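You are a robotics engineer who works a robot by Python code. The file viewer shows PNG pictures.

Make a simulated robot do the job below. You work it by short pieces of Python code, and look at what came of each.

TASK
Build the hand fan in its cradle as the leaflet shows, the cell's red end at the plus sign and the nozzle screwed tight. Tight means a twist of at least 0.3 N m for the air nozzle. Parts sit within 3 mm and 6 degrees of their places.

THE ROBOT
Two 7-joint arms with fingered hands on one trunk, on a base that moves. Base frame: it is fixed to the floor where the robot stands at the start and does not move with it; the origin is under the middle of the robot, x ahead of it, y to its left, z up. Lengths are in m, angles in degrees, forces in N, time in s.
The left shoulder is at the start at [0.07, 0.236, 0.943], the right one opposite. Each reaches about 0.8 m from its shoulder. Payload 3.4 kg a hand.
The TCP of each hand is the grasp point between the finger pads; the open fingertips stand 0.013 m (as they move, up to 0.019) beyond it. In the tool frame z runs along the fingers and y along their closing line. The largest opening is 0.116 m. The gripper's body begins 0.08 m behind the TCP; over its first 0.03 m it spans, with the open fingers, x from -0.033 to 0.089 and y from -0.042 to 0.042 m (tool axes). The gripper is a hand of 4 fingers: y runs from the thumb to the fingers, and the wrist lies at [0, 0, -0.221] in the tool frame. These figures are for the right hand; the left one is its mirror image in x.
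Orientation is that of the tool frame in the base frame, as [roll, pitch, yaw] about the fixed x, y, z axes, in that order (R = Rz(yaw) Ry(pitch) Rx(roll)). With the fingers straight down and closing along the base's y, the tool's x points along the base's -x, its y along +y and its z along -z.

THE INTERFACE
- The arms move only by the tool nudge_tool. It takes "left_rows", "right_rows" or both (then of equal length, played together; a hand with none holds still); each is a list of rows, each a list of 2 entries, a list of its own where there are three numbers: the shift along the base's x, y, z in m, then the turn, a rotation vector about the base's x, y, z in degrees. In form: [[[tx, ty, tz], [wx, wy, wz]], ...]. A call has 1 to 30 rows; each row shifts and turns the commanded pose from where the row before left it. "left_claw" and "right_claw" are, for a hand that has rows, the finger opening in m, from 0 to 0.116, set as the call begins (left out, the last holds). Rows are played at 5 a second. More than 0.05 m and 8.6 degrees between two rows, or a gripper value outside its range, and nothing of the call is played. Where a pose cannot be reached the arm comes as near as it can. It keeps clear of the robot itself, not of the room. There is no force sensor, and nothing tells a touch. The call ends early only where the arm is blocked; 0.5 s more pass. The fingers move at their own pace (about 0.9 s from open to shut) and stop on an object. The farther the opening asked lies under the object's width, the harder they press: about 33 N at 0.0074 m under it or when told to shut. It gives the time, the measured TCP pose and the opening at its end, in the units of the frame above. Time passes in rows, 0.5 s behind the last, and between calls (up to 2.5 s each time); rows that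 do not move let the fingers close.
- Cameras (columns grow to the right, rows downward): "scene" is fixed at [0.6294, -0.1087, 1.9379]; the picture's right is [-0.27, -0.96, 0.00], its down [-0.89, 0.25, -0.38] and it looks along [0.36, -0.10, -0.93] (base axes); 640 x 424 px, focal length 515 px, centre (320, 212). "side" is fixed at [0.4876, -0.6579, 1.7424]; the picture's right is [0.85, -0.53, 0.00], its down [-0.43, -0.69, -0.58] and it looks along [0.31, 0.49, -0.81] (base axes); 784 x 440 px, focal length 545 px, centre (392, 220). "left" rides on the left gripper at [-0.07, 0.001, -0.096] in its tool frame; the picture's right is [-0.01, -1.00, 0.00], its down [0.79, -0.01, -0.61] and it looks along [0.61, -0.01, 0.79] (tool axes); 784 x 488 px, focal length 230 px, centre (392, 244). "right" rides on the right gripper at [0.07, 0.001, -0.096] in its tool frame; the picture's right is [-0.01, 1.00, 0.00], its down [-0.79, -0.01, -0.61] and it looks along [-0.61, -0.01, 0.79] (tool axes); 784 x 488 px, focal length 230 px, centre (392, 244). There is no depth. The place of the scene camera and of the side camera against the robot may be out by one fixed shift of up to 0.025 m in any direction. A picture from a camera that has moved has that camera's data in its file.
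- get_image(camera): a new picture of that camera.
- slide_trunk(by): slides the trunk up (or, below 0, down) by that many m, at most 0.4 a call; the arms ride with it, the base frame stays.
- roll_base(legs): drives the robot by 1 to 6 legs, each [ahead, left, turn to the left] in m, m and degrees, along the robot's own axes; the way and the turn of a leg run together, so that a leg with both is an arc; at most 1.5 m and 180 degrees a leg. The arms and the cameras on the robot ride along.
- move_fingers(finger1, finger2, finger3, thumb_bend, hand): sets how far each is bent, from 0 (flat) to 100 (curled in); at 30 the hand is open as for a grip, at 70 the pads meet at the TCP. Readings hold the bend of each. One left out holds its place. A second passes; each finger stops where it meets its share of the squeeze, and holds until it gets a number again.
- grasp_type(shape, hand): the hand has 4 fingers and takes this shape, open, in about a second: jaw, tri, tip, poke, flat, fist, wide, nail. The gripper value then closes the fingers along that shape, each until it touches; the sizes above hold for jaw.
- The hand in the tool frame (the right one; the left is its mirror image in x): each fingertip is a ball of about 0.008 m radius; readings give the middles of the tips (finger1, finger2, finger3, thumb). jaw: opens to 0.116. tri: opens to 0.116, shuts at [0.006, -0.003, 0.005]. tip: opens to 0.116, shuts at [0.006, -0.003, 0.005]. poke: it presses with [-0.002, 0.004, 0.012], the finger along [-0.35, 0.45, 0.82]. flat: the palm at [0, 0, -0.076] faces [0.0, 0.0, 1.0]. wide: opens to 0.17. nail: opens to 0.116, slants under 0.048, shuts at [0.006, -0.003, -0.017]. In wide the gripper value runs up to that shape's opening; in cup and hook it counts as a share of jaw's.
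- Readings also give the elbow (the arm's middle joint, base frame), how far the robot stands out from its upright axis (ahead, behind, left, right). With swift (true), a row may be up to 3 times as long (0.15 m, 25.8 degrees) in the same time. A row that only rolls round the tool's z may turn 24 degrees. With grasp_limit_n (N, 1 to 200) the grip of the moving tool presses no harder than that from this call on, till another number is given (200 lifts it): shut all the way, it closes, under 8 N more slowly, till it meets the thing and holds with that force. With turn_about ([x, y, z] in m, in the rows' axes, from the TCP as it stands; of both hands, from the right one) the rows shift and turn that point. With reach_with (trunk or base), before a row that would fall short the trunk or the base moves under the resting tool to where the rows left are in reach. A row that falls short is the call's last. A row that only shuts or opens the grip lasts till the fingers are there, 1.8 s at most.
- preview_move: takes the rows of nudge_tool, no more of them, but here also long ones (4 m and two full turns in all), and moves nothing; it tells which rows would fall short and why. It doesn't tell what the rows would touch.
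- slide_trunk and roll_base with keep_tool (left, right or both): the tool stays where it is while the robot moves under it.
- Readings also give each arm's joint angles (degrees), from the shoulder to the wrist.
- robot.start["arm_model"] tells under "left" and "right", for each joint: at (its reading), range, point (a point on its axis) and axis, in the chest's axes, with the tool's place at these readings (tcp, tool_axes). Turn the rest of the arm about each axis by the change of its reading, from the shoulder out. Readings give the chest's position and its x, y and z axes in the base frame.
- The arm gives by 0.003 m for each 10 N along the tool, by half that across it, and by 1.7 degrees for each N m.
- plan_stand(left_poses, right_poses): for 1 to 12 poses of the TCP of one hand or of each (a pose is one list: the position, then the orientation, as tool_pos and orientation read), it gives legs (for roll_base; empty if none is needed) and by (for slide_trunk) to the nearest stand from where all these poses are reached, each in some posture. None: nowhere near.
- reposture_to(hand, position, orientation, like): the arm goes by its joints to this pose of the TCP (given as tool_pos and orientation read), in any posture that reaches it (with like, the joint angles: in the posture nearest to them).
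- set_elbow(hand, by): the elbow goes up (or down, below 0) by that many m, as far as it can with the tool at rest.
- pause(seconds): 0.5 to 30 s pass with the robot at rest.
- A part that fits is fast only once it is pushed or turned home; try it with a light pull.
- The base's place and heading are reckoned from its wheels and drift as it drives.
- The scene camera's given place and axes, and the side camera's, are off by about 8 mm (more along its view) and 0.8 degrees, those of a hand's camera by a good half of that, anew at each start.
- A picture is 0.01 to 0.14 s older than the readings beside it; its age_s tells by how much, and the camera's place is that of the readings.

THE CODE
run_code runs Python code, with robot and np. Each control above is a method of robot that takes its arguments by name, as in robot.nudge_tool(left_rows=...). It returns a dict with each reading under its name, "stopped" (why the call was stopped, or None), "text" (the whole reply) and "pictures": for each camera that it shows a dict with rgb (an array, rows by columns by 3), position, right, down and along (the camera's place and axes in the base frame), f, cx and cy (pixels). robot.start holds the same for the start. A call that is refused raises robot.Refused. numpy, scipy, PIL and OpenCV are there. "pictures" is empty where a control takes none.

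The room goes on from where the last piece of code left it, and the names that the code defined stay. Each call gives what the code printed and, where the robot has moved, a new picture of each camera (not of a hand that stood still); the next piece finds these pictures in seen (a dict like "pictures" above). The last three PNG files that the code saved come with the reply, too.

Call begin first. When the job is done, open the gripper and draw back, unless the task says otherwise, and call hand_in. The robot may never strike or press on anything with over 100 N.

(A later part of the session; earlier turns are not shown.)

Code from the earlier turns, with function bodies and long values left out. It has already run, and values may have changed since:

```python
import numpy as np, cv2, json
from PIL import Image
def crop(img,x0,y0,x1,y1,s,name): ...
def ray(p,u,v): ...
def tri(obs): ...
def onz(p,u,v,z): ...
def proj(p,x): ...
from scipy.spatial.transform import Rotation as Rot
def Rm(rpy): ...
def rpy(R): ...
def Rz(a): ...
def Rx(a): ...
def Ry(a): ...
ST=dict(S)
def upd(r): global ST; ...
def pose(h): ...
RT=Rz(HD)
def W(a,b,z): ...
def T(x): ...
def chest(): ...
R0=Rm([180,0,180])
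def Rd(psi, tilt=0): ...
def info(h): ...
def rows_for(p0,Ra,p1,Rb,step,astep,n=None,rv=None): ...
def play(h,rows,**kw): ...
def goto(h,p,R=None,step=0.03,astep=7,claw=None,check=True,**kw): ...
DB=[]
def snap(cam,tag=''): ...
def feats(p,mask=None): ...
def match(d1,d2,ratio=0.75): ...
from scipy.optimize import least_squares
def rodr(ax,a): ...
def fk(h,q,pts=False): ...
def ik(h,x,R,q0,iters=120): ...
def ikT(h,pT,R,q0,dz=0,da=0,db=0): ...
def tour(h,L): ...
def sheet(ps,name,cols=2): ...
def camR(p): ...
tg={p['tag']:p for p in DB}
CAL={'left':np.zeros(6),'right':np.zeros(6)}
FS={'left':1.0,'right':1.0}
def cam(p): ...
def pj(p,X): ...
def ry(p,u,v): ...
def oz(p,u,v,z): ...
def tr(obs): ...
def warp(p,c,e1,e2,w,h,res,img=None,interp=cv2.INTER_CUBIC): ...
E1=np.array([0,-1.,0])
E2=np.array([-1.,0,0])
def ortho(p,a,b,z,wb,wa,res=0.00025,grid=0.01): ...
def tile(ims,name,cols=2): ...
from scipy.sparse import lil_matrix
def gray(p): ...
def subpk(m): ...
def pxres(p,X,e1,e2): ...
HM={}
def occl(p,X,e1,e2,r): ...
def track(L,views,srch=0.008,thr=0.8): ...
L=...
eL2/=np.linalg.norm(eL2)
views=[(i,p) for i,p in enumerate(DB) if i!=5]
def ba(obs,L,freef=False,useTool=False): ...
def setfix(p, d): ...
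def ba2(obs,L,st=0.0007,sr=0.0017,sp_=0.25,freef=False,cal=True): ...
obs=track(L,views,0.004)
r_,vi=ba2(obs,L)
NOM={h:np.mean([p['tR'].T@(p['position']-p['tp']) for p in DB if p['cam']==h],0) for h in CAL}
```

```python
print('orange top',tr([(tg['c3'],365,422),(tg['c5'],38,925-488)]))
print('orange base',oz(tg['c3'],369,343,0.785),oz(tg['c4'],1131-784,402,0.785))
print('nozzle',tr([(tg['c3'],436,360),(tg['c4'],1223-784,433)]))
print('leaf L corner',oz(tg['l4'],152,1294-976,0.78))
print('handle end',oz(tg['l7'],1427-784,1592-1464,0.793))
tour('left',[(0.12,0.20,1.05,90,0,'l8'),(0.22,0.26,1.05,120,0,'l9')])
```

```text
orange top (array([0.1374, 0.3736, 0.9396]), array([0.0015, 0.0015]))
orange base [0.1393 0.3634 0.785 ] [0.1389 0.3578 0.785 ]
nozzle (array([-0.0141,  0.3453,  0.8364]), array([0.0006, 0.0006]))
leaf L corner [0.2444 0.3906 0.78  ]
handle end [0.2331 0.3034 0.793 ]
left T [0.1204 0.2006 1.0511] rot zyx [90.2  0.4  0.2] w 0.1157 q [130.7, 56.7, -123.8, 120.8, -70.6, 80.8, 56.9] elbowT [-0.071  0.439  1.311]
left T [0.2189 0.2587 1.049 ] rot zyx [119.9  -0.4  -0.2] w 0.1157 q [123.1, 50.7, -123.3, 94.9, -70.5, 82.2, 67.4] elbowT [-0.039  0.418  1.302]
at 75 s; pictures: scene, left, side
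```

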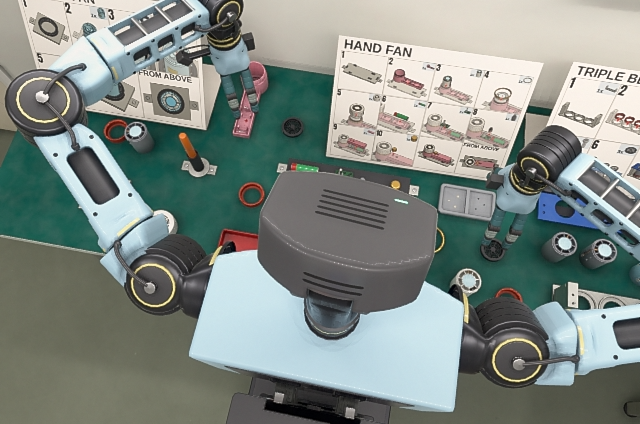

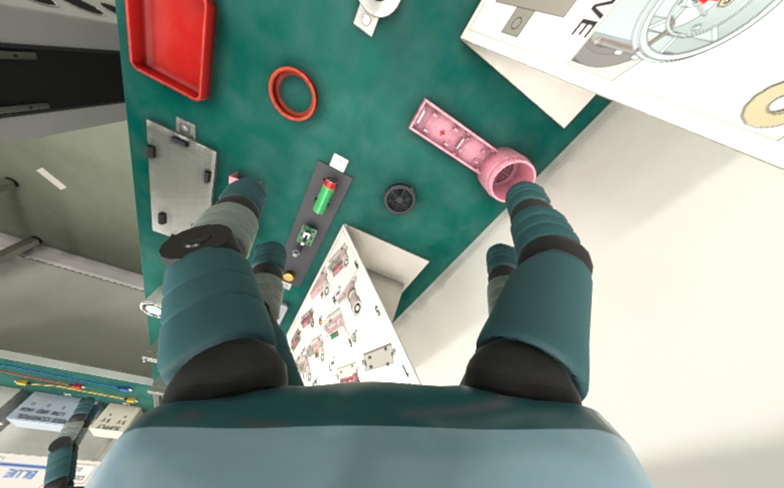

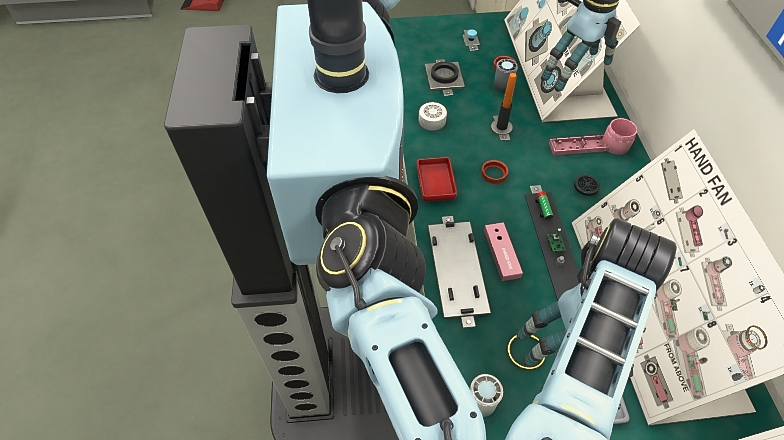

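```python
def avg(p):
    # use the mean of tool reading and camera pose (independent noise)
    h=p['cam'];dt=RT.T@(p['tp']+p['tR']@NOM[h]-p['position'])
    Rc=RT.T@p['tR']@NOMR[h];p.pop('fix',None);R=camR(p);u,s,vt=np.linalg.svd(R);R=RT.T@u@vt
    setfix(p,np.r_[dt/2,Rot.from_matrix(Rc@R.T).as_rotvec()/2])
NOMR={h:Rot.from_matrix([p['tR'].T@camR(p) for p in DB if p['cam']==h]).mean().as_matrix() for h in CAL}
_snap=snap
def snap(cam,tag=''):
    p=_snap(cam,tag)
    if cam in CAL: avg(p)
    tg[tag]=p
    return p
for p in DB[21:]: avg(p);tg[p['tag']]=p
n0=len(DB)
tour('left',[(0.24,0.25,1.0,60,0,'h0'),(0.28,0.27,0.92,20,0,'h1'),(0.30,0.28,0.90,0,-10,'h2'),(0.30,0.28,0.90,-50,0,'h3')])
sheet(DB[n0:],'a.png')
tile([ortho(p,0.33,0.285,0.793,0.12,0.24,0.0003,0.01) for p in DB[n0:]],'b.png',4)
```

```text
left T [0.2405 0.2503 1.0015] rot zyx [59.8  0.   0. ] w 0.1157 q [113.4, 47.3, -120.7, 89.4, -73.9, 77.5, 6.5] elbowT [-0.018  0.407  1.284]
left T [0.2813 0.2718 0.9197] rot zyx [20.   0.  -0.1] w 0.1157 q [98.9, 41.7, -118.2, 73.4, -76.7, 70.6, -41.6] elbowT [0.01  0.38  1.234]
left T [0.3    0.2783 0.9001] rot zyx [ 0.  -9.9 -0.1] w 0.1157 q [97.2, 45.3, -118.5, 78.6, -85.6, 59.6, -56.7] elbowT [-0.     0.401  1.228]
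left T [0.3011 0.2806 0.8987] rot zyx [-50.1   0.1  -0. ] w 0.1157 q [92.3, 38.4, -112.9, 63.7, -78.5, 71.5, -116.4] elbowT [0.022 0.372 1.212]
at 83 s; pictures: scene, left, side, a.png, b.png
```

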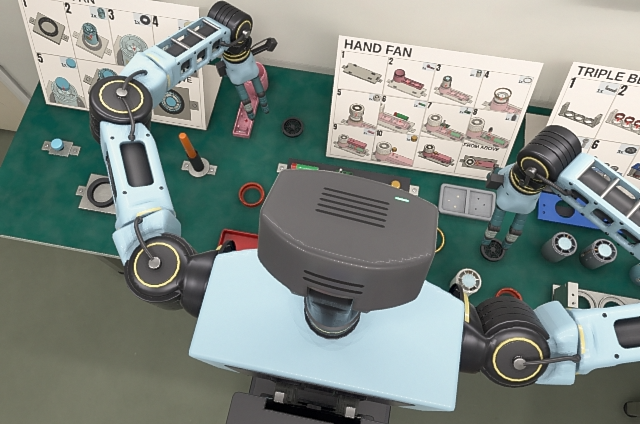

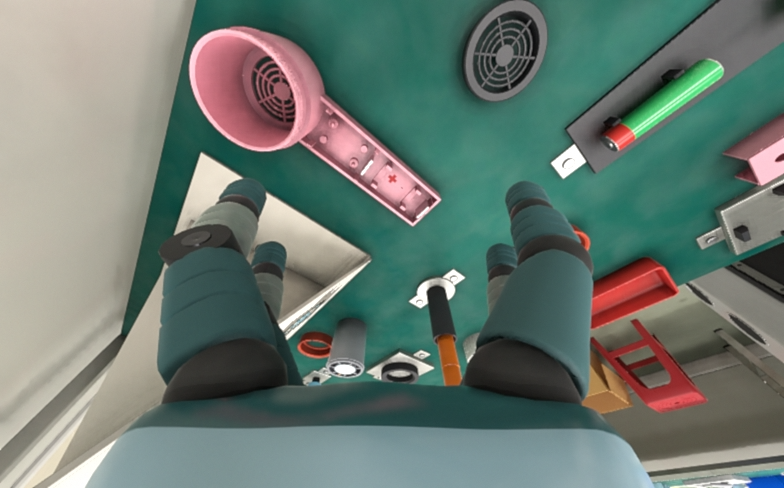

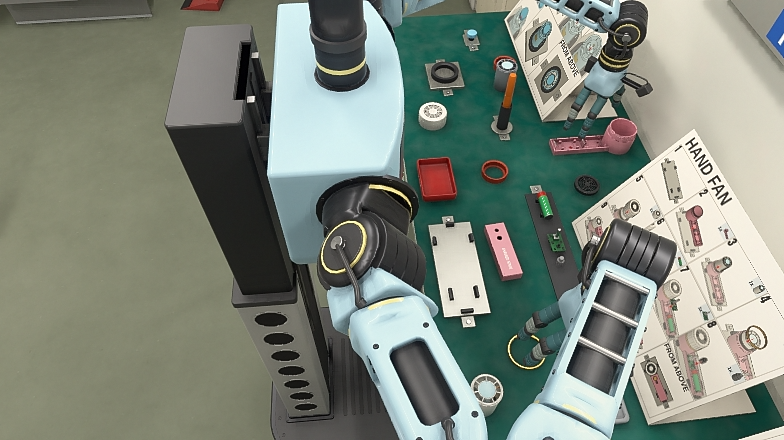

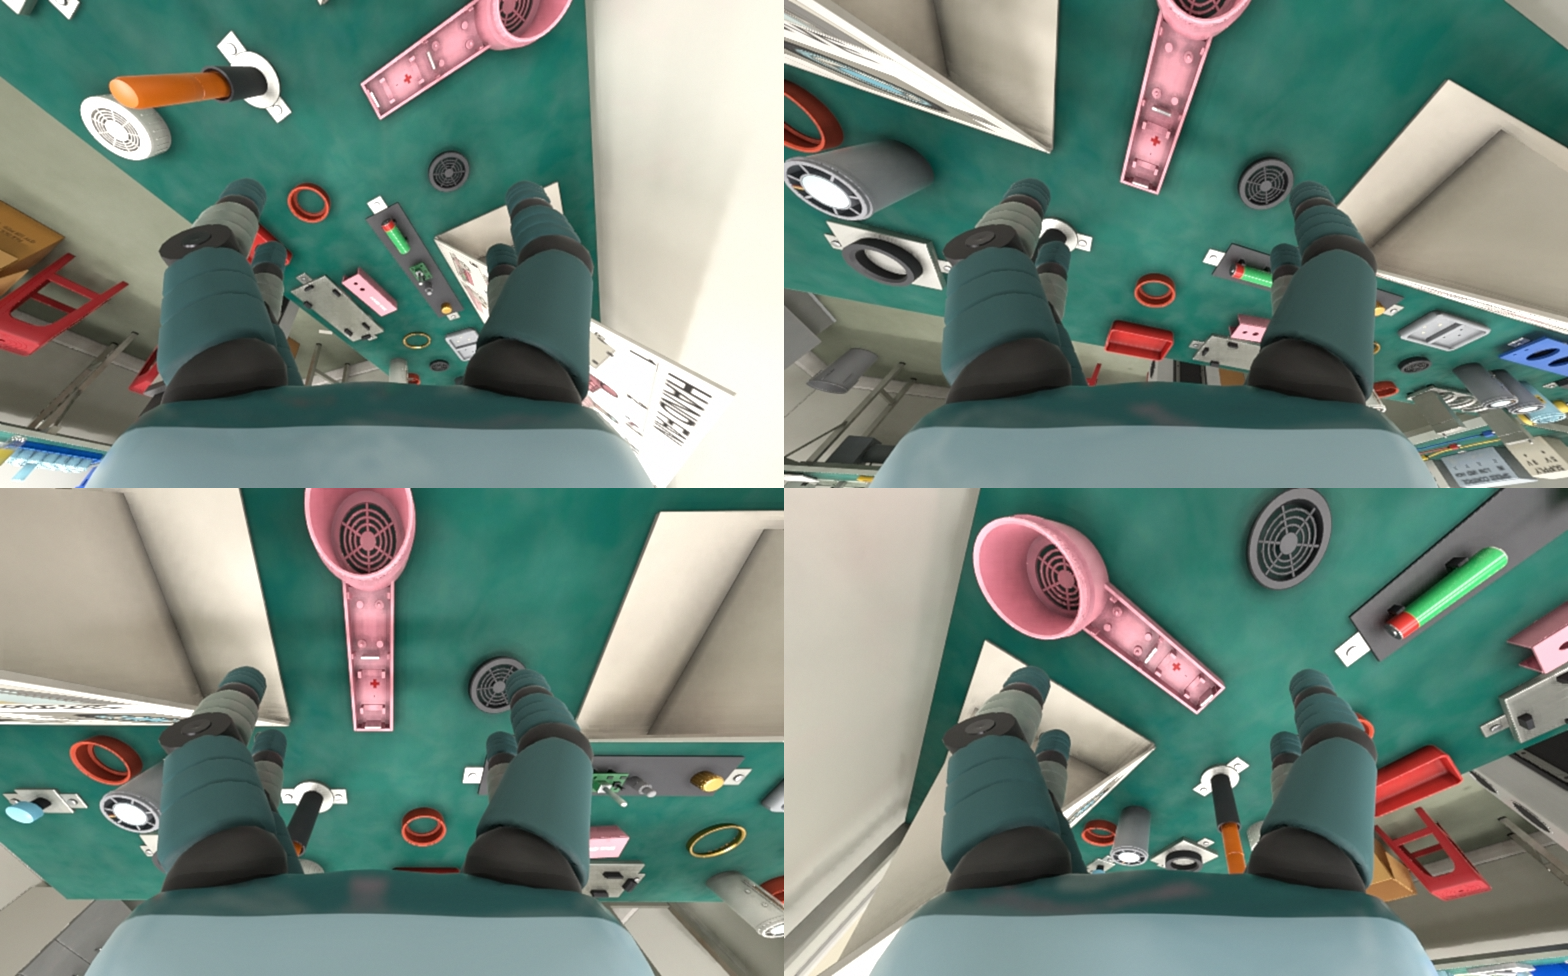

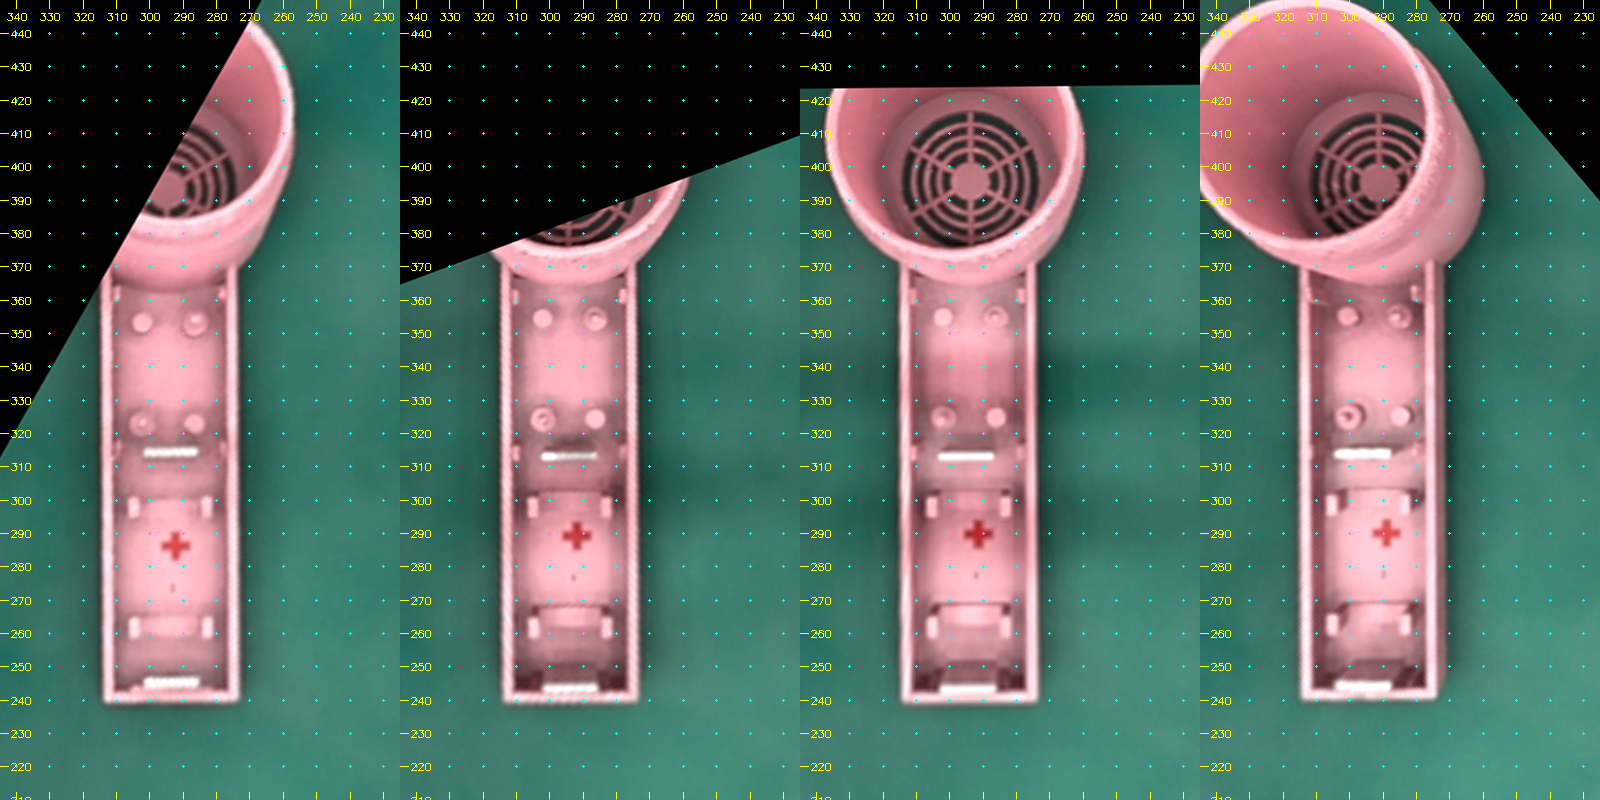

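```python
iH=len(L)
for x,r in [((0.354,0.302,0.79),0.005),((0.354,0.286,0.79),0.005),((0.3245,0.302,0.79),0.005),((0.3245,0.286,0.79),0.005),((0.2885,0.292,0.784),0.007),((0.2405,0.314,0.795),0.005),((0.2405,0.274,0.795),0.005),((0.394,0.293,0.783),0.012),((0.2445,0.3906,0.78),0.008),((0.139,0.335,0.783),0.012),((0.139,0.385,0.783),0.012),((0.095,0.245,0.785),0.03)]:
    L.append((np.array(x),E1,E2,r))
views=[(i,p) for i,p in enumerate(DB) if i!=5]
obs=track(L,views,0.005);r_,vi=ba2(obs,L);obs=track(L,views,0.003);r_,vi=ba2(obs,L)
ob=np.array(obs)
for l in range(iH,len(L)): print(L[l][0],(ob[:,0]==l).sum())
for v in sorted(set(vi))[-6:]:
    p=DB[v];print(v,p['tag'],(vi==v).sum(),np.median(np.linalg.norm(r_[vi==v],axis=1)).round(2),(p['d'][:3]*1e3).round(2),np.degrees(p['d'][3:]).round(2))
from scipy.ndimage import map_coordinates
def circ(c,r,n=72,a0=0,a1=360,R=np.eye(3)):
    t=np.radians(np.linspace(a0,a1,n,endpoint=(a1-a0)<360))
    return np.asarray(c)+r*np.c_[np.cos(t),np.sin(t),0*t]@R.T,np.c_[-np.sin(t),np.cos(t),0*t]@R.T
def seg(p,q,n=20):
    p=np.array(p,float);q=np.array(q,float);d=(q-p)/np.linalg.norm(q-p)
    return p+(q-p)*np.linspace(0,1,n)[:,None],np.tile(d,(n,1))
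def show(p,curves,c=None,half=60,s=6,col=(0,255,255),lines=False):
    if c is None: c=np.vstack([x[0] if isinstance(x,tuple) else x for x in curves]).mean(0)
    c=np.asarray(c);u=pj(p,c) if len(c)==3 else c;u=np.round(u)
    hx,hy=(half,half) if np.isscalar(half) else half
    M=np.array([[s,0,-(u[0]-hx)*s+(s-1)/2],[0,s,-(u[1]-hy)*s+(s-1)/2]],float)
    im=cv2.warpAffine(p['rgb'],M,(int(2*hx*s),int(2*hy*s)),flags=cv2.INTER_CUBIC)
    for cu in curves:
        X=cu[0] if isinstance(cu,tuple) else cu
        for q in (pj(p,np.atleast_2d(X))-(u-[hx,hy]))*s-0.5:
            cv2.circle(im,(int(q[0]*16),int(q[1]*16)),16,col,-1,cv2.LINE_AA,4)
    return im
def edges(p,X,D,rng=3,chan=None,sign=0,thr=4):
    u=pj(p,X);t=pj(p,X+1e-4*D)-u;t/=np.linalg.norm(t,axis=1)[:,None];n=np.c_[-t[:,1],t[:,0]]
    s=np.arange(-rng-1,rng+1.01,0.25);Q=u[:,None]+s[None,:,None]*n[:,None]-0.5
    im=p['rgb'].astype(np.float32);im=im if chan is None else (im@np.array(chan,np.float32))[...,None]
    pr=np.stack([np.mean([map_coordinates(im[...,c],[Q[...,1]+k*t[:,1:2],Q[...,0]+k*t[:,0:1]],order=1,mode='nearest') for k in(-0.7,0,0.7)],0) for c in range(im.shape[2])],-1)
    g=(pr[:,4:]-pr[:,:-4]);g=np.linalg.norm(g,axis=-1) if sign==0 else sign*g[...,0]
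    from scipy.ndimage import gaussian_filter1d
    g=gaussian_filter1d(g,1.5,axis=1);ss=s[2:-2];k=g[:,2:-2].argmax(1)+2;i=np.arange(len(X))
    a,b,c=g[i,k-1],g[i,k],g[i,k+1];d=ss[k]+0.25*np.clip(0.5*(a-c)/(a-2*b+c-1e-9),-1,1)
    ok=(b>thr)&(b>=a)&(b>=c)&(u[:,0]>3)&(u[:,0]<p['rgb'].shape[1]-3)&(u[:,1]>3)&(u[:,1]<p['rgb'].shape[0]-3)
    return u+d[:,None]*n,n,ok
def fit(model,x0,ps,rngs=(3,2,1.2),prior=None,mask=False,verbose=True,thr=4):
    # model(x,p)-> list of (X,D[,chan,sign])
    x=np.array(x0,float);x0=x.copy()
    for rng in rngs:
        M=[]
        for p in ps:
            m=[]
            for cu in model(x,p):
                e,n,ok=edges(p,cu[0],cu[1],rng,*cu[2:],thr=thr)
                if mask and p['cam'] in HM:
                    ei=np.clip(e.astype(int),0,[783,487]);ok&=HM[p['cam']][ei[:,1],ei[:,0]]==0
                m.append((e,n,ok))
            M.append(m)
        def f(y):
            r=[((pj(p,cu[0])-e)*n).sum(1)[ok] for p,m in zip(ps,M) for cu,(e,n,ok) in zip(model(y,p),m)]
            if prior is not None: r.append((y-x0)/np.array(prior)*0.3)
            return np.concatenate(r)
        s=least_squares(f,x,loss='cauchy',f_scale=0.3,x_scale='jac');x=s.x
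    if verbose: print('fit',x,'n',len(s.fun),'med',np.median(abs(s.fun)).round(3))
    return x
hs=[tg[t] for t in ['h0','h1','h2','h3','l9']]
cup=fit(lambda x,p:[circ(x[:3],x[3],120)],[0.3945,0.294,0.835,0.0275],[tg['h3'],tg['h2'],tg['l9'],tg['h0']],rngs=(6,4,2,1.2),mask=True)
tile([show(p,[circ(cup[:3],cup[3])],half=80,s=4) for p in [tg['h3'],tg['h2'],tg['l9'],tg['h0']]],'a.png')
```

```text
med res 0.0754540104446426 {'left': array([ 3.52,  1.57,  1.06,  0.04, -0.19, -0.17]), 'right': array([ 0.24, -4.2 ,  9.36,  0.01,  0.19, -0.11])} {'left': np.float64(0.9999999987529838), 'right': np.float64(1.0000000000808968)} sd [0.26 0.45 0.58 0.66 0.72 0.9  0.26 0.47 0.52 0.69 0.78 0.87 0.   0.  ]
med res 0.07624685222195872 {'left': array([ 3.52,  1.57,  1.08,  0.04, -0.19, -0.16]), 'right': array([ 0.23, -4.21,  9.36,  0.01,  0.19, -0.11])} {'left': np.float64(0.9999999988232644), 'right': np.float64(1.000000000408964)} sd [0.26 0.45 0.58 0.67 0.72 0.9  0.26 0.47 0.52 0.69 0.78 0.87 0.   0.  ]
[0.354  0.3018 0.788 ] 7
[0.3541 0.2856 0.7924] 5
[0.3245 0.302  0.79  ] 0
[0.3241 0.2859 0.7885] 5
[0.2876 0.2923 0.7821] 8
[0.2399 0.3144 0.7932] 11
[0.2386 0.274  0.7932] 12
[0.394 0.293 0.783] 0
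[0.2445 0.3906 0.78  ] 0
[0.1387 0.3344 0.7815] 6
[0.139 0.385 0.783] 0
[0.0952 0.2365 0.7929] 5
21 l8 24 0.11 [-0.07  0.35 -0.58] [ 0.01 -0.   -0.  ]
22 l9 24 0.11 [ 0.39 -0.07  1.22] [-0.08 -0.01 -0.04]
23 h0 14 0.13 [-0.61 -0.52  0.59] [-0.01  0.04  0.03]
24 h1 9 0.13 [0.04 0.11 0.28] [-0.01  0.01 -0.03]
25 h2 9 0.14 [-0.25 -0.02 -0.21] [ 0.01 -0.   -0.01]
26 h3 11 0.18 [-0.13 -0.45 -0.11] [-0.04  0.01  0.04]
fit [0.3976 0.2946 0.8348 0.0278] n 316 med 0.11
at 83 s; pictures: a.png
```

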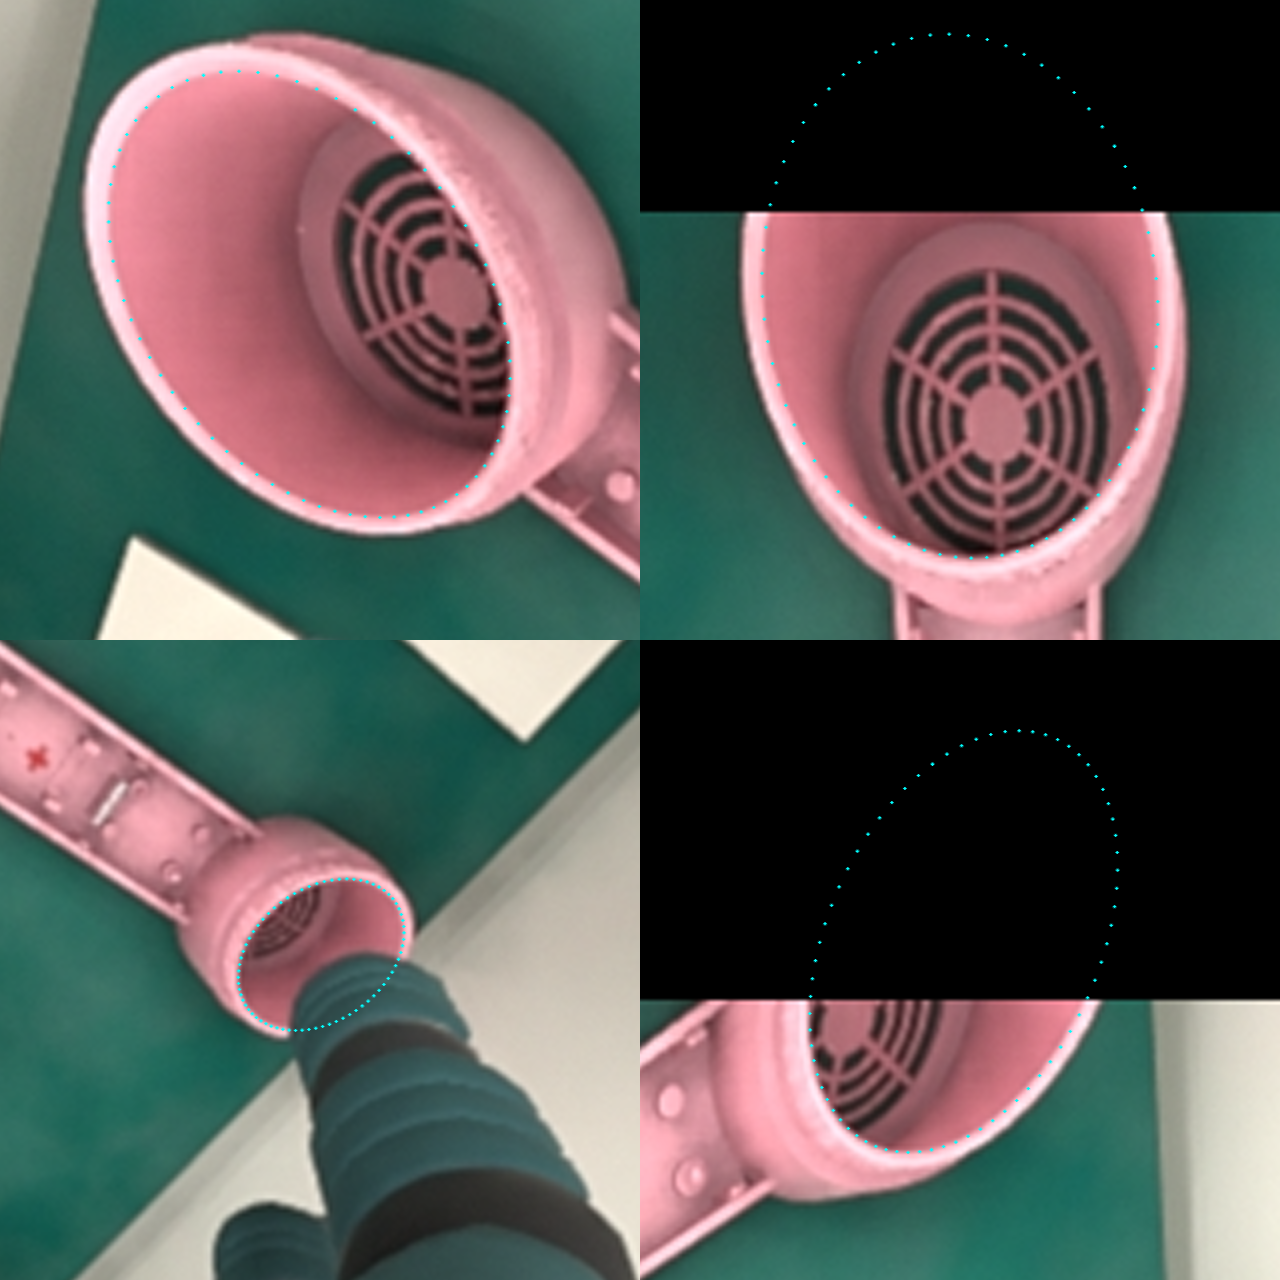

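```python
PINK=(1,-1,0)
def hmodel(x,p):
    c=np.array([x[0],x[1],x[2]]);R=Rz(x[3]);w=x[4];o,_,_=cam(p);oc=(o-c)@R
    out=[]
    for s in(1,-1):
        z=0 if s*oc[1]<w else x[5]-x[2]
        out.append((*seg(c+R@[0.003,s*w,z],c+R@[0.11,s*w,z],40),PINK))
    z=0 if oc[0]>0 else x[5]-x[2]
    out.append((*seg(c+R@[0,-0.017,z],c+R@[0,0.017,z],20),PINK))
    return out
hv=[tg[t] for t in ['h0','h1','h2','h3','l9','l8']]
hx=fit(hmodel,[0.239,0.294,0.7935,0,0.02,0.78],hv,mask=True)
def pmodel(x,p):
    c=np.array(x[:3]);R=Rz(x[3]);o,_,_=cam(p);oc=(o-c)@R;out=[]
    for s in(1,-1):
        if s*oc[0]<x[4]: out.append(seg(c+R@[s*x[4],-0.10,0],c+R@[s*x[4],0.05,0],30))
        if s*oc[1]<x[5]:
            out.append(seg(c+R@[-0.043,s*x[5],0],c+R@[-0.022,s*x[5],0],8));out.append(seg(c+R@[0.043,s*x[5],0],c+R@[0.022,s*x[5],0],8))
    return out
cv_=[tg[t] for t in ['c3','c4','c5','c6','c7','c8','l1','l2','l3','l4','l5','l6']]
px_=fit(pmodel,[-0.036,-0.008,0.787,0,0.046,0.109],cv_,mask=True)
tile([ortho(tg[t],-0.036,-0.008,px_[2],0.24,0.11,0.00032,0.01) for t in ['c4','c6','c5','c8','l1','l4','l6','l2']],'a.png')
```

```text
fit [0.2387 0.2937 0.7937 0.314  0.021  0.7826] n 600 med 0.135
Traceback (most recent call last):
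  File "code22", line 22, in <module>
    px_=fit(pmodel,[-0.036,-0.008,0.787,0,0.046,0.109],cv_,mask=True)
  File "code21", line 57, in fit
    s=least_squares(f,x,loss='cauchy',f_scale=0.3,x_scale='jac');x=s.x
ValueError: could not broadcast input array from shape (110,) into shape (462,)
at 83 s; pictures: none, as the robot has not moved
```

```python
def pmodel(x,p):
    c=np.array(x[:3]);R=Rz(x[3]);o,_,_=cam(p);oc=(o-[-0.036,-0.008,0.787]);out=[]
    for s in(1,-1):
        if s*oc[0]<0.046: out.append(seg(c+R@[s*x[4],-0.10,0],c+R@[s*x[4],0.05,0],30))
        if s*oc[1]<0.109:
            out.append(seg(c+R@[-0.043,s*x[5],0],c+R@[-0.022,s*x[5],0],8));out.append(seg(c+R@[0.043,s*x[5],0],c+R@[0.022,s*x[5],0],8))
    return out
px_=fit(pmodel,[-0.036,-0.008,0.787,0,0.046,0.109],cv_,mask=True)
tile([ortho(tg[t],-0.036,-0.008,px_[2],0.24,0.11,0.00032,0.01) for t in ['c4','c6','c5','c8','l1','l4','l6','l2']],'a.png')
```

```text
fit [ 0.4948 -0.0069  0.7872  0.2905  0.5746  0.1066] n 250 med 0.085
at 83 s; pictures: a.png
```

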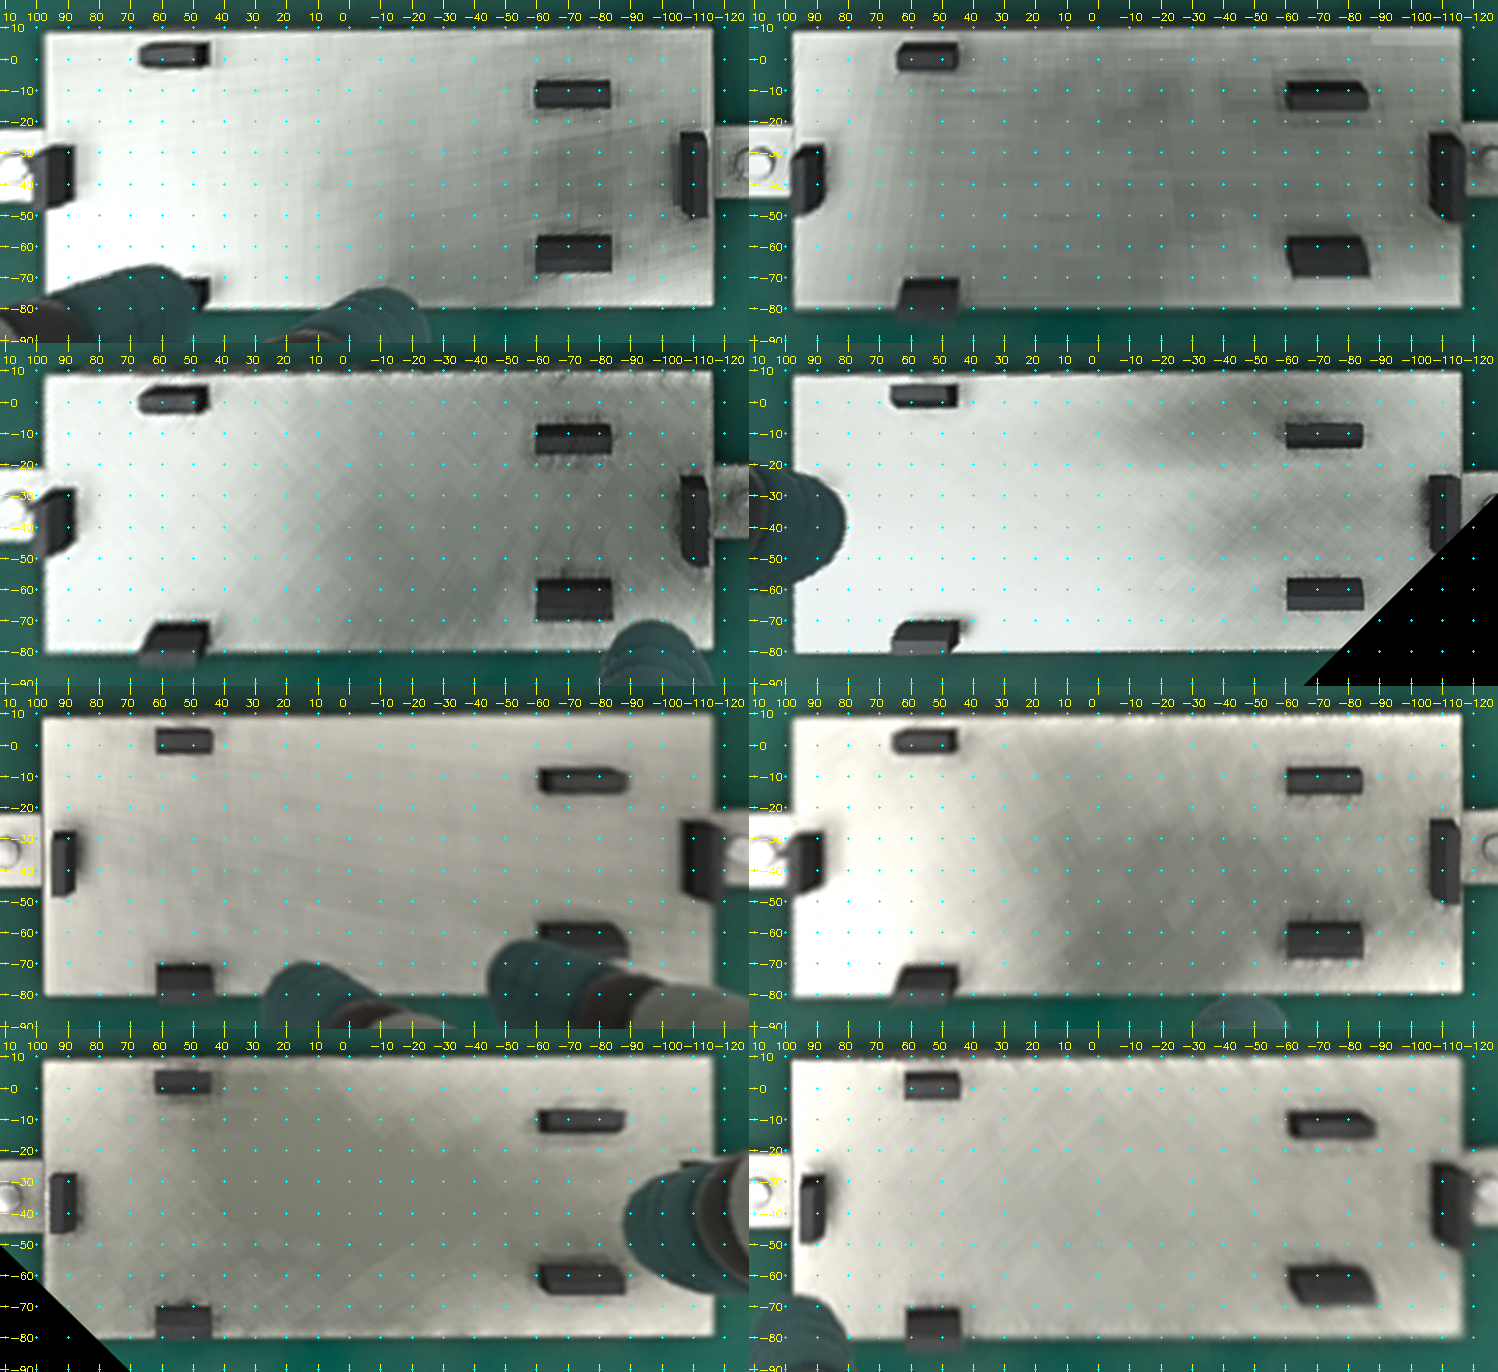

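```python
def boxsil(p,c,R,hs,c0,R0_,hs0,sp=0.0012,trim=0.0012,extra=()):
    o=(cam(p)[0]-c0)@R0_;out=[]
    for ax in range(3):
        j,k=[(1,2),(0,2),(0,1)][ax]
        for sj in(1,-1):
            for sk in(1,-1):
                if (sj*o[j]>hs0[j])!=(sk*o[k]>hs0[k]) and hs0[ax]>2*trim:
                    a=np.zeros(3);a[j]=sj*hs[j];a[k]=sk*hs[k];b=a.copy();a[ax]=-hs[ax]+trim;b[ax]=hs[ax]-trim
                    out.append((*seg(c+R@a,c+R@b,max(2,min(40,int(2*(hs0[ax]-trim)/sp)))),*extra))
    return out
def blocks(x):
    a,b,yaw,z,h,t,g1,g2,e1,e2,l1,l2,b2=x;R=Rz(yaw);c=np.array([a,b,z+h/2]);B=[]
    for s in(1,-1):
        B.append((c+R@[s*(g1+t),0,0],R,np.array([t,l1,h/2])))
        B.append((c+R@[s*(g2+t),b2,0],R,np.array([t,l2,h/2])))
    B.append((c+R@[0,e1+t,0],R,np.array([l1,t,h/2])));B.append((c+R@[0,e2-t,0],R,np.array([l2,t,h/2])))
    return B
x0=np.array([-0.0354,0.0535,0.25,0.7872,0.008,0.003,0.0345,0.0214,0.0345,-0.160,0.009,0.012,-0.125])
def bmodel(x,p): return [e for B,B0 in zip(blocks(x),blocks(x0)) for e in boxsil(p,*B,*B0)]
cx_=fit(bmodel,x0,cv_,rngs=(2,1.2),mask=True,thr=20);x0=cx_;cx_=fit(bmodel,x0,cv_,rngs=(1.5,1.2),mask=True,thr=20)
tile([show(tg[t],bmodel(cx_,tg[t]),half=(125,125),s=3) for t in ['c4','c6','c8','l4']],'a.png')
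```

```text
fit [-0.0357  0.0533  0.2513  0.7875  0.0083  0.0036  0.0342  0.0212  0.0341 -0.1592  0.0086  0.0117 -0.1251] n 2574 med 0.15
fit [-0.0357  0.0533  0.2483  0.7875  0.0082  0.0036  0.0341  0.0211  0.0341 -0.1592  0.0086  0.0117 -0.1251] n 2555 med 0.147
at 83 s; pictures: a.png
```

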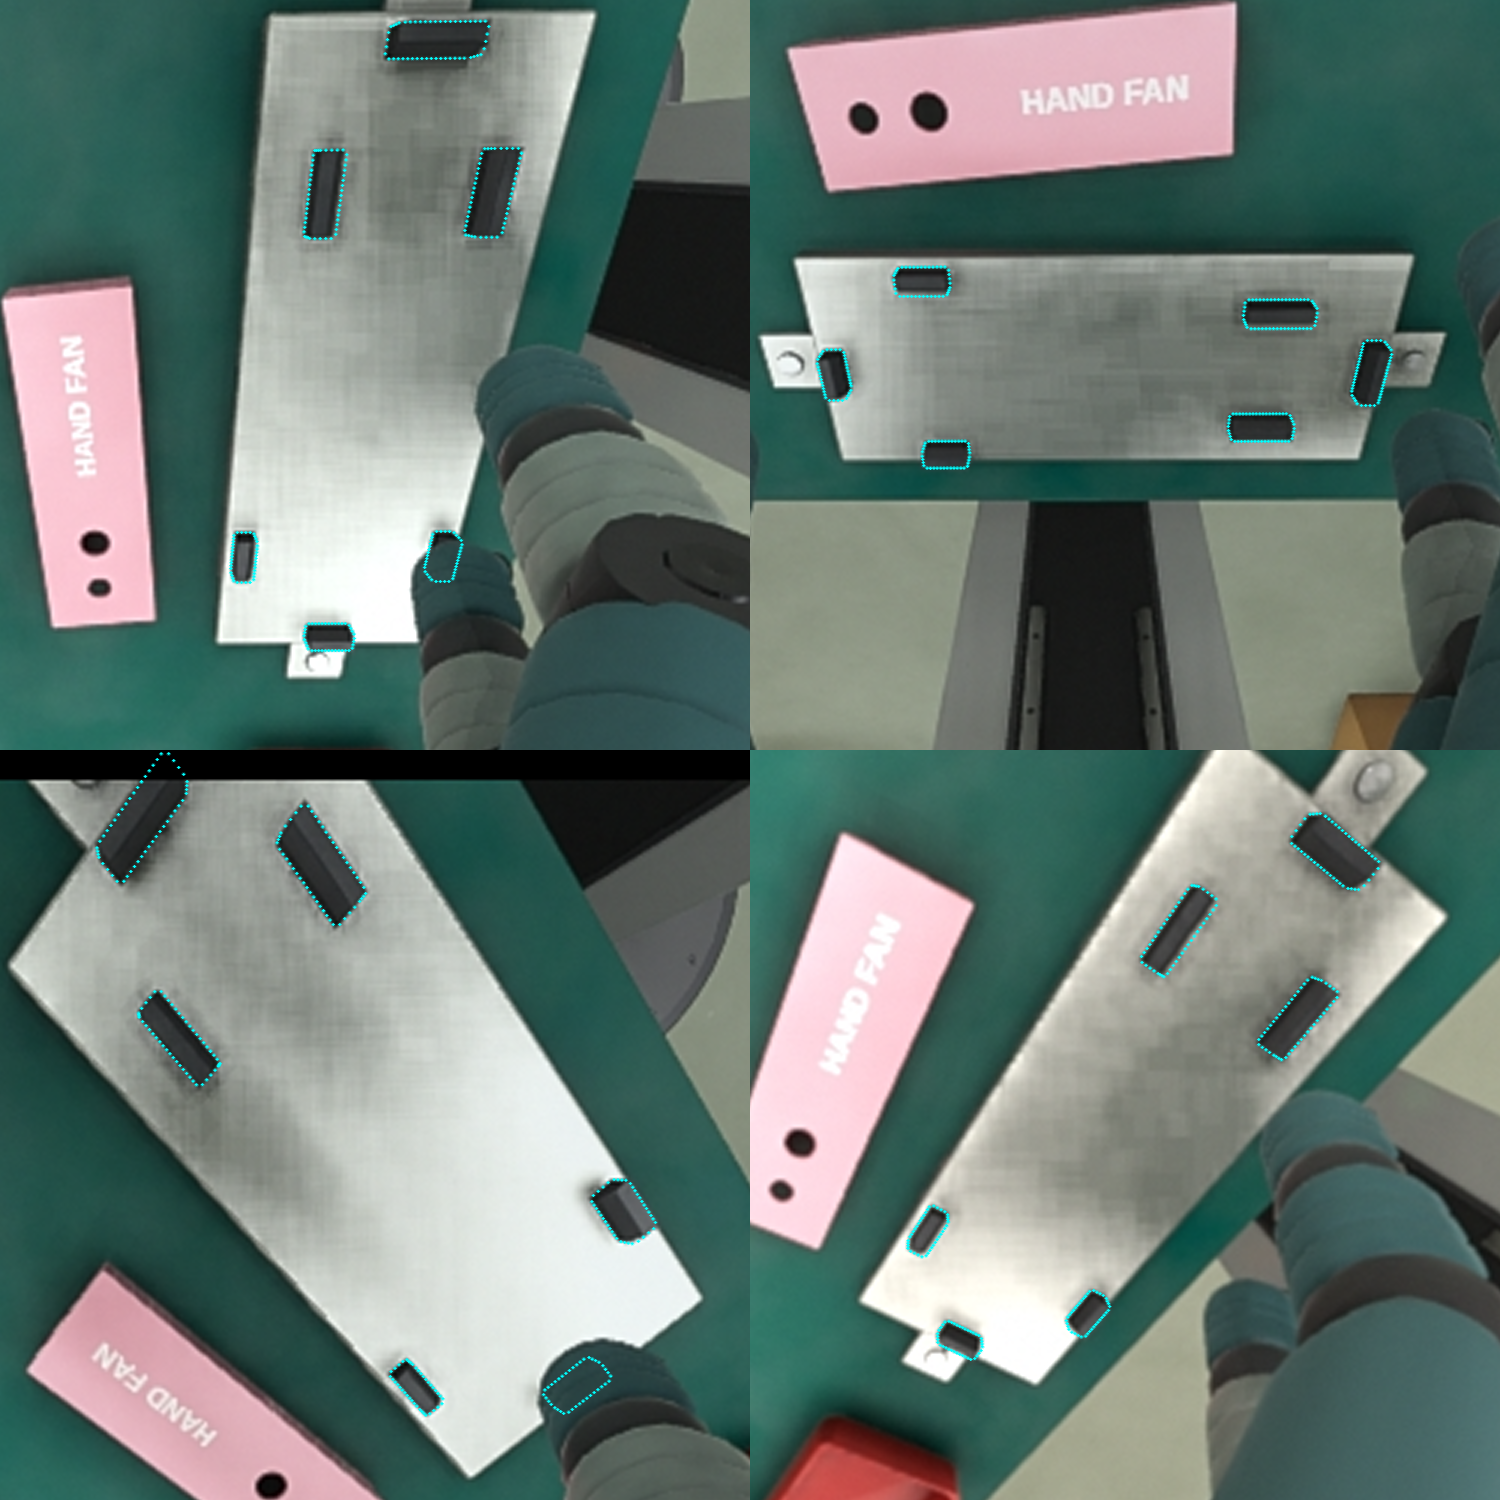

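```python
CR=np.array([-0.0357,0.0533,0.7875]);CRY=0.25
tour('right',[(0.06,-0.28,1.10,90,0,'')])
goto('left',W(0.30,0.294,0.93),Rd(0));info('left')
r=upd(robot.slide_trunk(by=-0.08,keep_tool='left'));info('left');info('right')
Z=[[[0,0,0],[0,0,0]]]
for w in [0.08,0.06,0.04,0.02,0.0,0.065]:
    r=play('left',Z*2,left_claw=w);print(w,ST['left_gripper_width'],ST['left_fingertips'],T(pose('left')[0]))
print(robot.preview_move(left_rows=rows_for(pose('left')[0],pose('left')[1],W(0.325,0.294,0.797),Rd(0),0.03,5))['text'])
```

```text
right T [ 0.0588 -0.2784  1.1011] rot zyx [90.  -0.2 -0. ] w 0.1157 q [132.3, 75.3, -111.5, 130.6, -69.5, 97.9, 54.1] elbowT [-0.141 -0.505  1.267]
left T [0.2978 0.294  0.9327] rot zyx [0.1 0.1 0.2] w 0.1157 q [96.6, 40.9, -114.5, 66.0, -77.0, 73.7, -67.1] elbowT [0.012 0.382 1.23 ]
left T [0.2981 0.2947 0.9314] rot zyx [0.1 0.  0.2] w 0.1157 q [104.7, 42.1, -112.3, 67.6, -75.4, 82.9, -67.0] elbowT [0.007 0.387 1.184]
right T [ 0.0584 -0.2773  1.0219] rot zyx [90.  -0.2 -0.1] w 0.1157 q [132.0, 75.6, -111.8, 131.0, -70.0, 97.4, 54.3] elbowT [-0.143 -0.509  1.192]
0.08 0.0791 [[-0.0188, 0.0469, 0.0055], [0.019, 0.0467, 0.0044], [0.0193, -0.0472, 0.0046], [-0.0191, -0.0474, 0.0044]] [0.2984 0.2941 0.9315]
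0.06 0.0595 [[-0.019, 0.0374, 0.0043], [0.0191, 0.0377, 0.0037], [0.0192, -0.0382, 0.0035], [-0.0197, -0.0382, 0.0043]] [0.2984 0.2941 0.9314]
0.04 0.0397 [[-0.0184, 0.027, 0.004], [0.0196, 0.0271, 0.0037], [0.0182, -0.0269, 0.0045], [-0.0188, -0.0267, 0.0037]] [0.2984 0.2941 0.9314]
0.02 0.0178 [[-0.0184, 0.0139, 0.0037], [0.0192, 0.0126, 0.003], [0.0181, -0.0135, 0.0042], [-0.0183, -0.0147, 0.0046]] [0.2984 0.2941 0.9314]
0.0 0.0001 [[-0.0193, 0.006, 0.0041], [0.0193, 0.0053, 0.0048], [0.0184, -0.0037, 0.0037], [-0.0195, -0.0038, 0.003]] [0.2984 0.2941 0.9314]
0.065 0.0643 [[-0.0192, 0.0401, 0.0052], [0.0192, 0.0399, 0.0054], [0.02, -0.04, 0.0046], [-0.0184, -0.0397, 0.0049]] [0.2984 0.2941 0.9314]
every row is in reach
left fingertips at the last pose, as now bent (base frame): [[1.382, -0.101, 0.792], [1.348, -0.084, 0.792], [1.313, -0.156, 0.792], [1.347, -0.173, 0.792]]
at 98 s; pictures: scene, left, side
```

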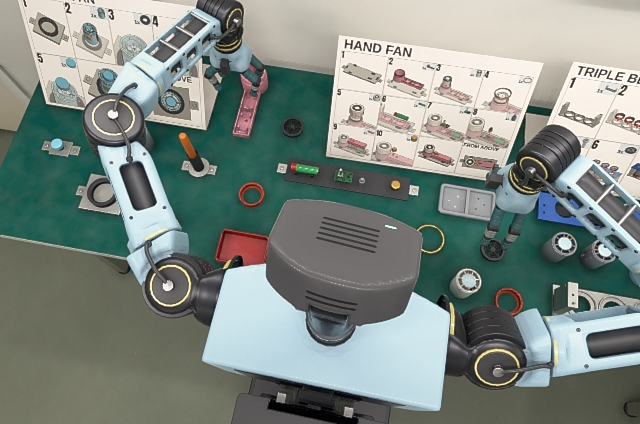

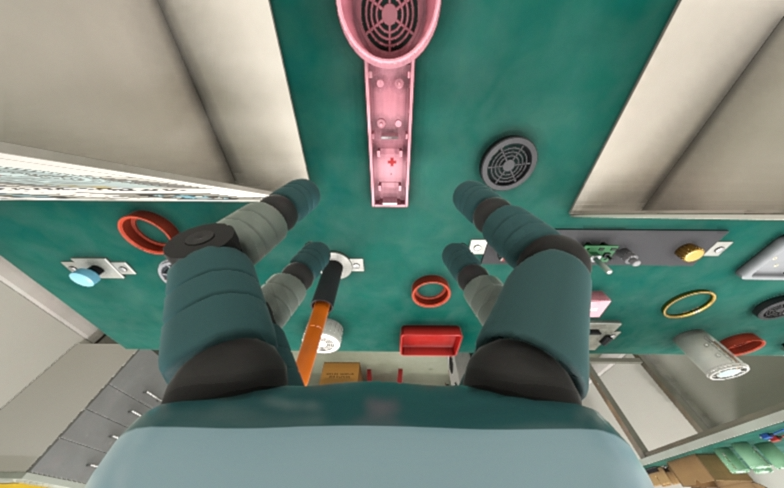

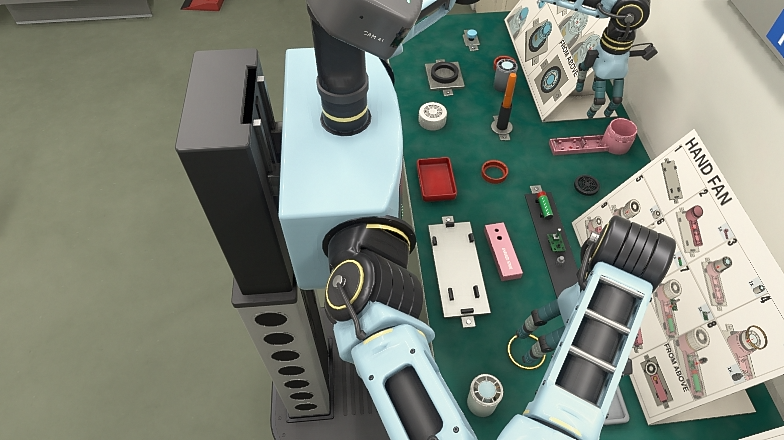

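```python
GOOD={}
for (l,v,u,w_),e in zip(obs,np.linalg.norm(r_,axis=1)):
    if e<0.35: GOOD.setdefault(l,[]).append(v)
DEAD=set()
def localize(p,srch=0.003,verbose=True,st=0.0005,sr=0.0012,thr=0.85):
    d0=p.get('d',np.zeros(6)).copy();o=cam(p)[0];M=[]
    for l,vs in GOOD.items():
        if l in DEAD or len(vs)<3: continue
        X,e1,e2,r=L[l];pr=pxres(p,X,e1,e2)
        if pr>0.0035: continue
        uu=pj(p,[X+r*(s1*e1+s2*e2) for s1 in(1,-1) for s2 in(1,-1)])
        if uu.min()<0 or uu[:,0].max()>784 or uu[:,1].max()>488: continue
        dv=(o-X)/np.linalg.norm(o-X)
        def sc_(v):
            d=cam(DB[v])[0]-X;return np.linalg.norm(d/np.linalg.norm(d)-dv)+300*pxres(DB[v],X,e1,e2)
        v=min(vs,key=sc_);res=0.0004;n=int(r/res)*2+1;s=int(srch/res)
        ref=warp(DB[v],X,e1,e2,n,n,res,gray(DB[v]));im=warp(p,X,e1,e2,n+2*s,n+2*s,res,gray(p))
        k=subpk(cv2.matchTemplate(im,ref,cv2.TM_CCOEFF_NORMED))
        if k and k[2]>thr: M.append((l,X,pj(p,X+res*(k[0]*e1+k[1]*e2))))
    if len(M)<3:
        if verbose: print('localize: too few',len(M))
        return p
    X=np.array([m[1] for m in M]);U=np.array([m[2] for m in M]);w=np.ones(len(M))
    for it in range(4):
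        def f(d):
            setfix(p,d);return np.r_[((pj(p,X)-U)*w[:,None]).ravel()/0.15,(d-d0)/np.array([st]*3+[sr]*3)]
        s=least_squares(f,d0,x_scale=1e-3);setfix(p,s.x);e=np.linalg.norm(pj(p,X)-U,axis=1);w=1/np.sqrt(1+(e/0.25)**2)
    sd=np.sqrt(np.diag(np.linalg.inv(s.jac.T@s.jac)))
    if verbose: print('loc',p['tag'],'n',len(M),'med',np.median(e).round(2),'d',((s.x-d0)[:3]*1e3).round(2),np.degrees((s.x-d0)[3:]).round(2),'sd',(sd[:3]*1e3).round(2))
    return p
def tool(p):
    # tool pose (T frame) from the corrected camera pose
    h=p['cam'];o,R,f=cam(p);c=CAL[h];Rc=NOMR[h]@Rot.from_rotvec(c[3:]).as_matrix();tc=NOM[h]+NOMR[h]@c[:3]
    Rt=R@Rc.T;return o-Rt@tc,Rt
def ang(Rt): return Rot.from_matrix(Rt@R0.T).as_euler('ZYX',degrees=True)
def look(h,tag=''):
    p=localize(snap(h,tag));t,R=tool(p);print(h,'tool',t,ang(R).round(2),'w',ST[h+'_gripper_width']);return p
def RdT(psi,tilt=0): return Rz(psi)@R0@Ry(-tilt)
def rel(h,d,rv=(0,0,0),n=None,step=0.01,astep=4,pad=0,**kw):
    d=RT@np.array(d,float);rv=RT@np.array(rv,float)
    rows=rows_for(np.zeros(3),None,d,None,step,astep,n,rv)+Z*pad
    return play(h,rows,**kw)
def corr(p,t1,R1,**kw):
    t,R=tool(p);return rel(p['cam'],np.array(t1)-t,Rot.from_matrix(R1@R.T).as_rotvec(degrees=True),**kw)
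HY=0.33;G=np.array([0.330,0.2942,0.7938])
goto('left',W(G[0],G[1],0.86),Rd(HY));info('left')
p=look('left','g0')
corr(p,G+[0,0,0.022],RdT(HY));p=look('left','g1');info('left')
```

```text
left T [0.3287 0.294  0.8623] rot zyx [0.5 0.1 0. ] w 0.0644 q [93.9, 33.2, -111.7, 51.2, -75.0, 77.1, -73.2] elbowT [0.034 0.35  1.144]
loc g0 n 4 med 0.1 d [-0.03 -0.41  0.09] [-0.02 -0.01 -0.  ] sd [0.27 0.24 0.35]
left tool [0.3288 0.2934 0.8619] [0.46 0.07 0.01] w 0.0644
loc g1 n 4 med 0.17 d [0.28 0.26 0.12] [-0.   -0.03 -0.03] sd [0.27 0.21 0.31]
left tool [0.3311 0.2954 0.8153] [ 0.44 -0.39 -0.32] w 0.0644
left T [0.3312 0.2959 0.815 ] rot zyx [ 0.4 -0.3 -0.3] w 0.0644 q [88.1, 31.1, -111.4, 46.4, -75.2, 72.3, -75.5] elbowT [0.038 0.341 1.123]
at 100 s; pictures: scene, left, side
```

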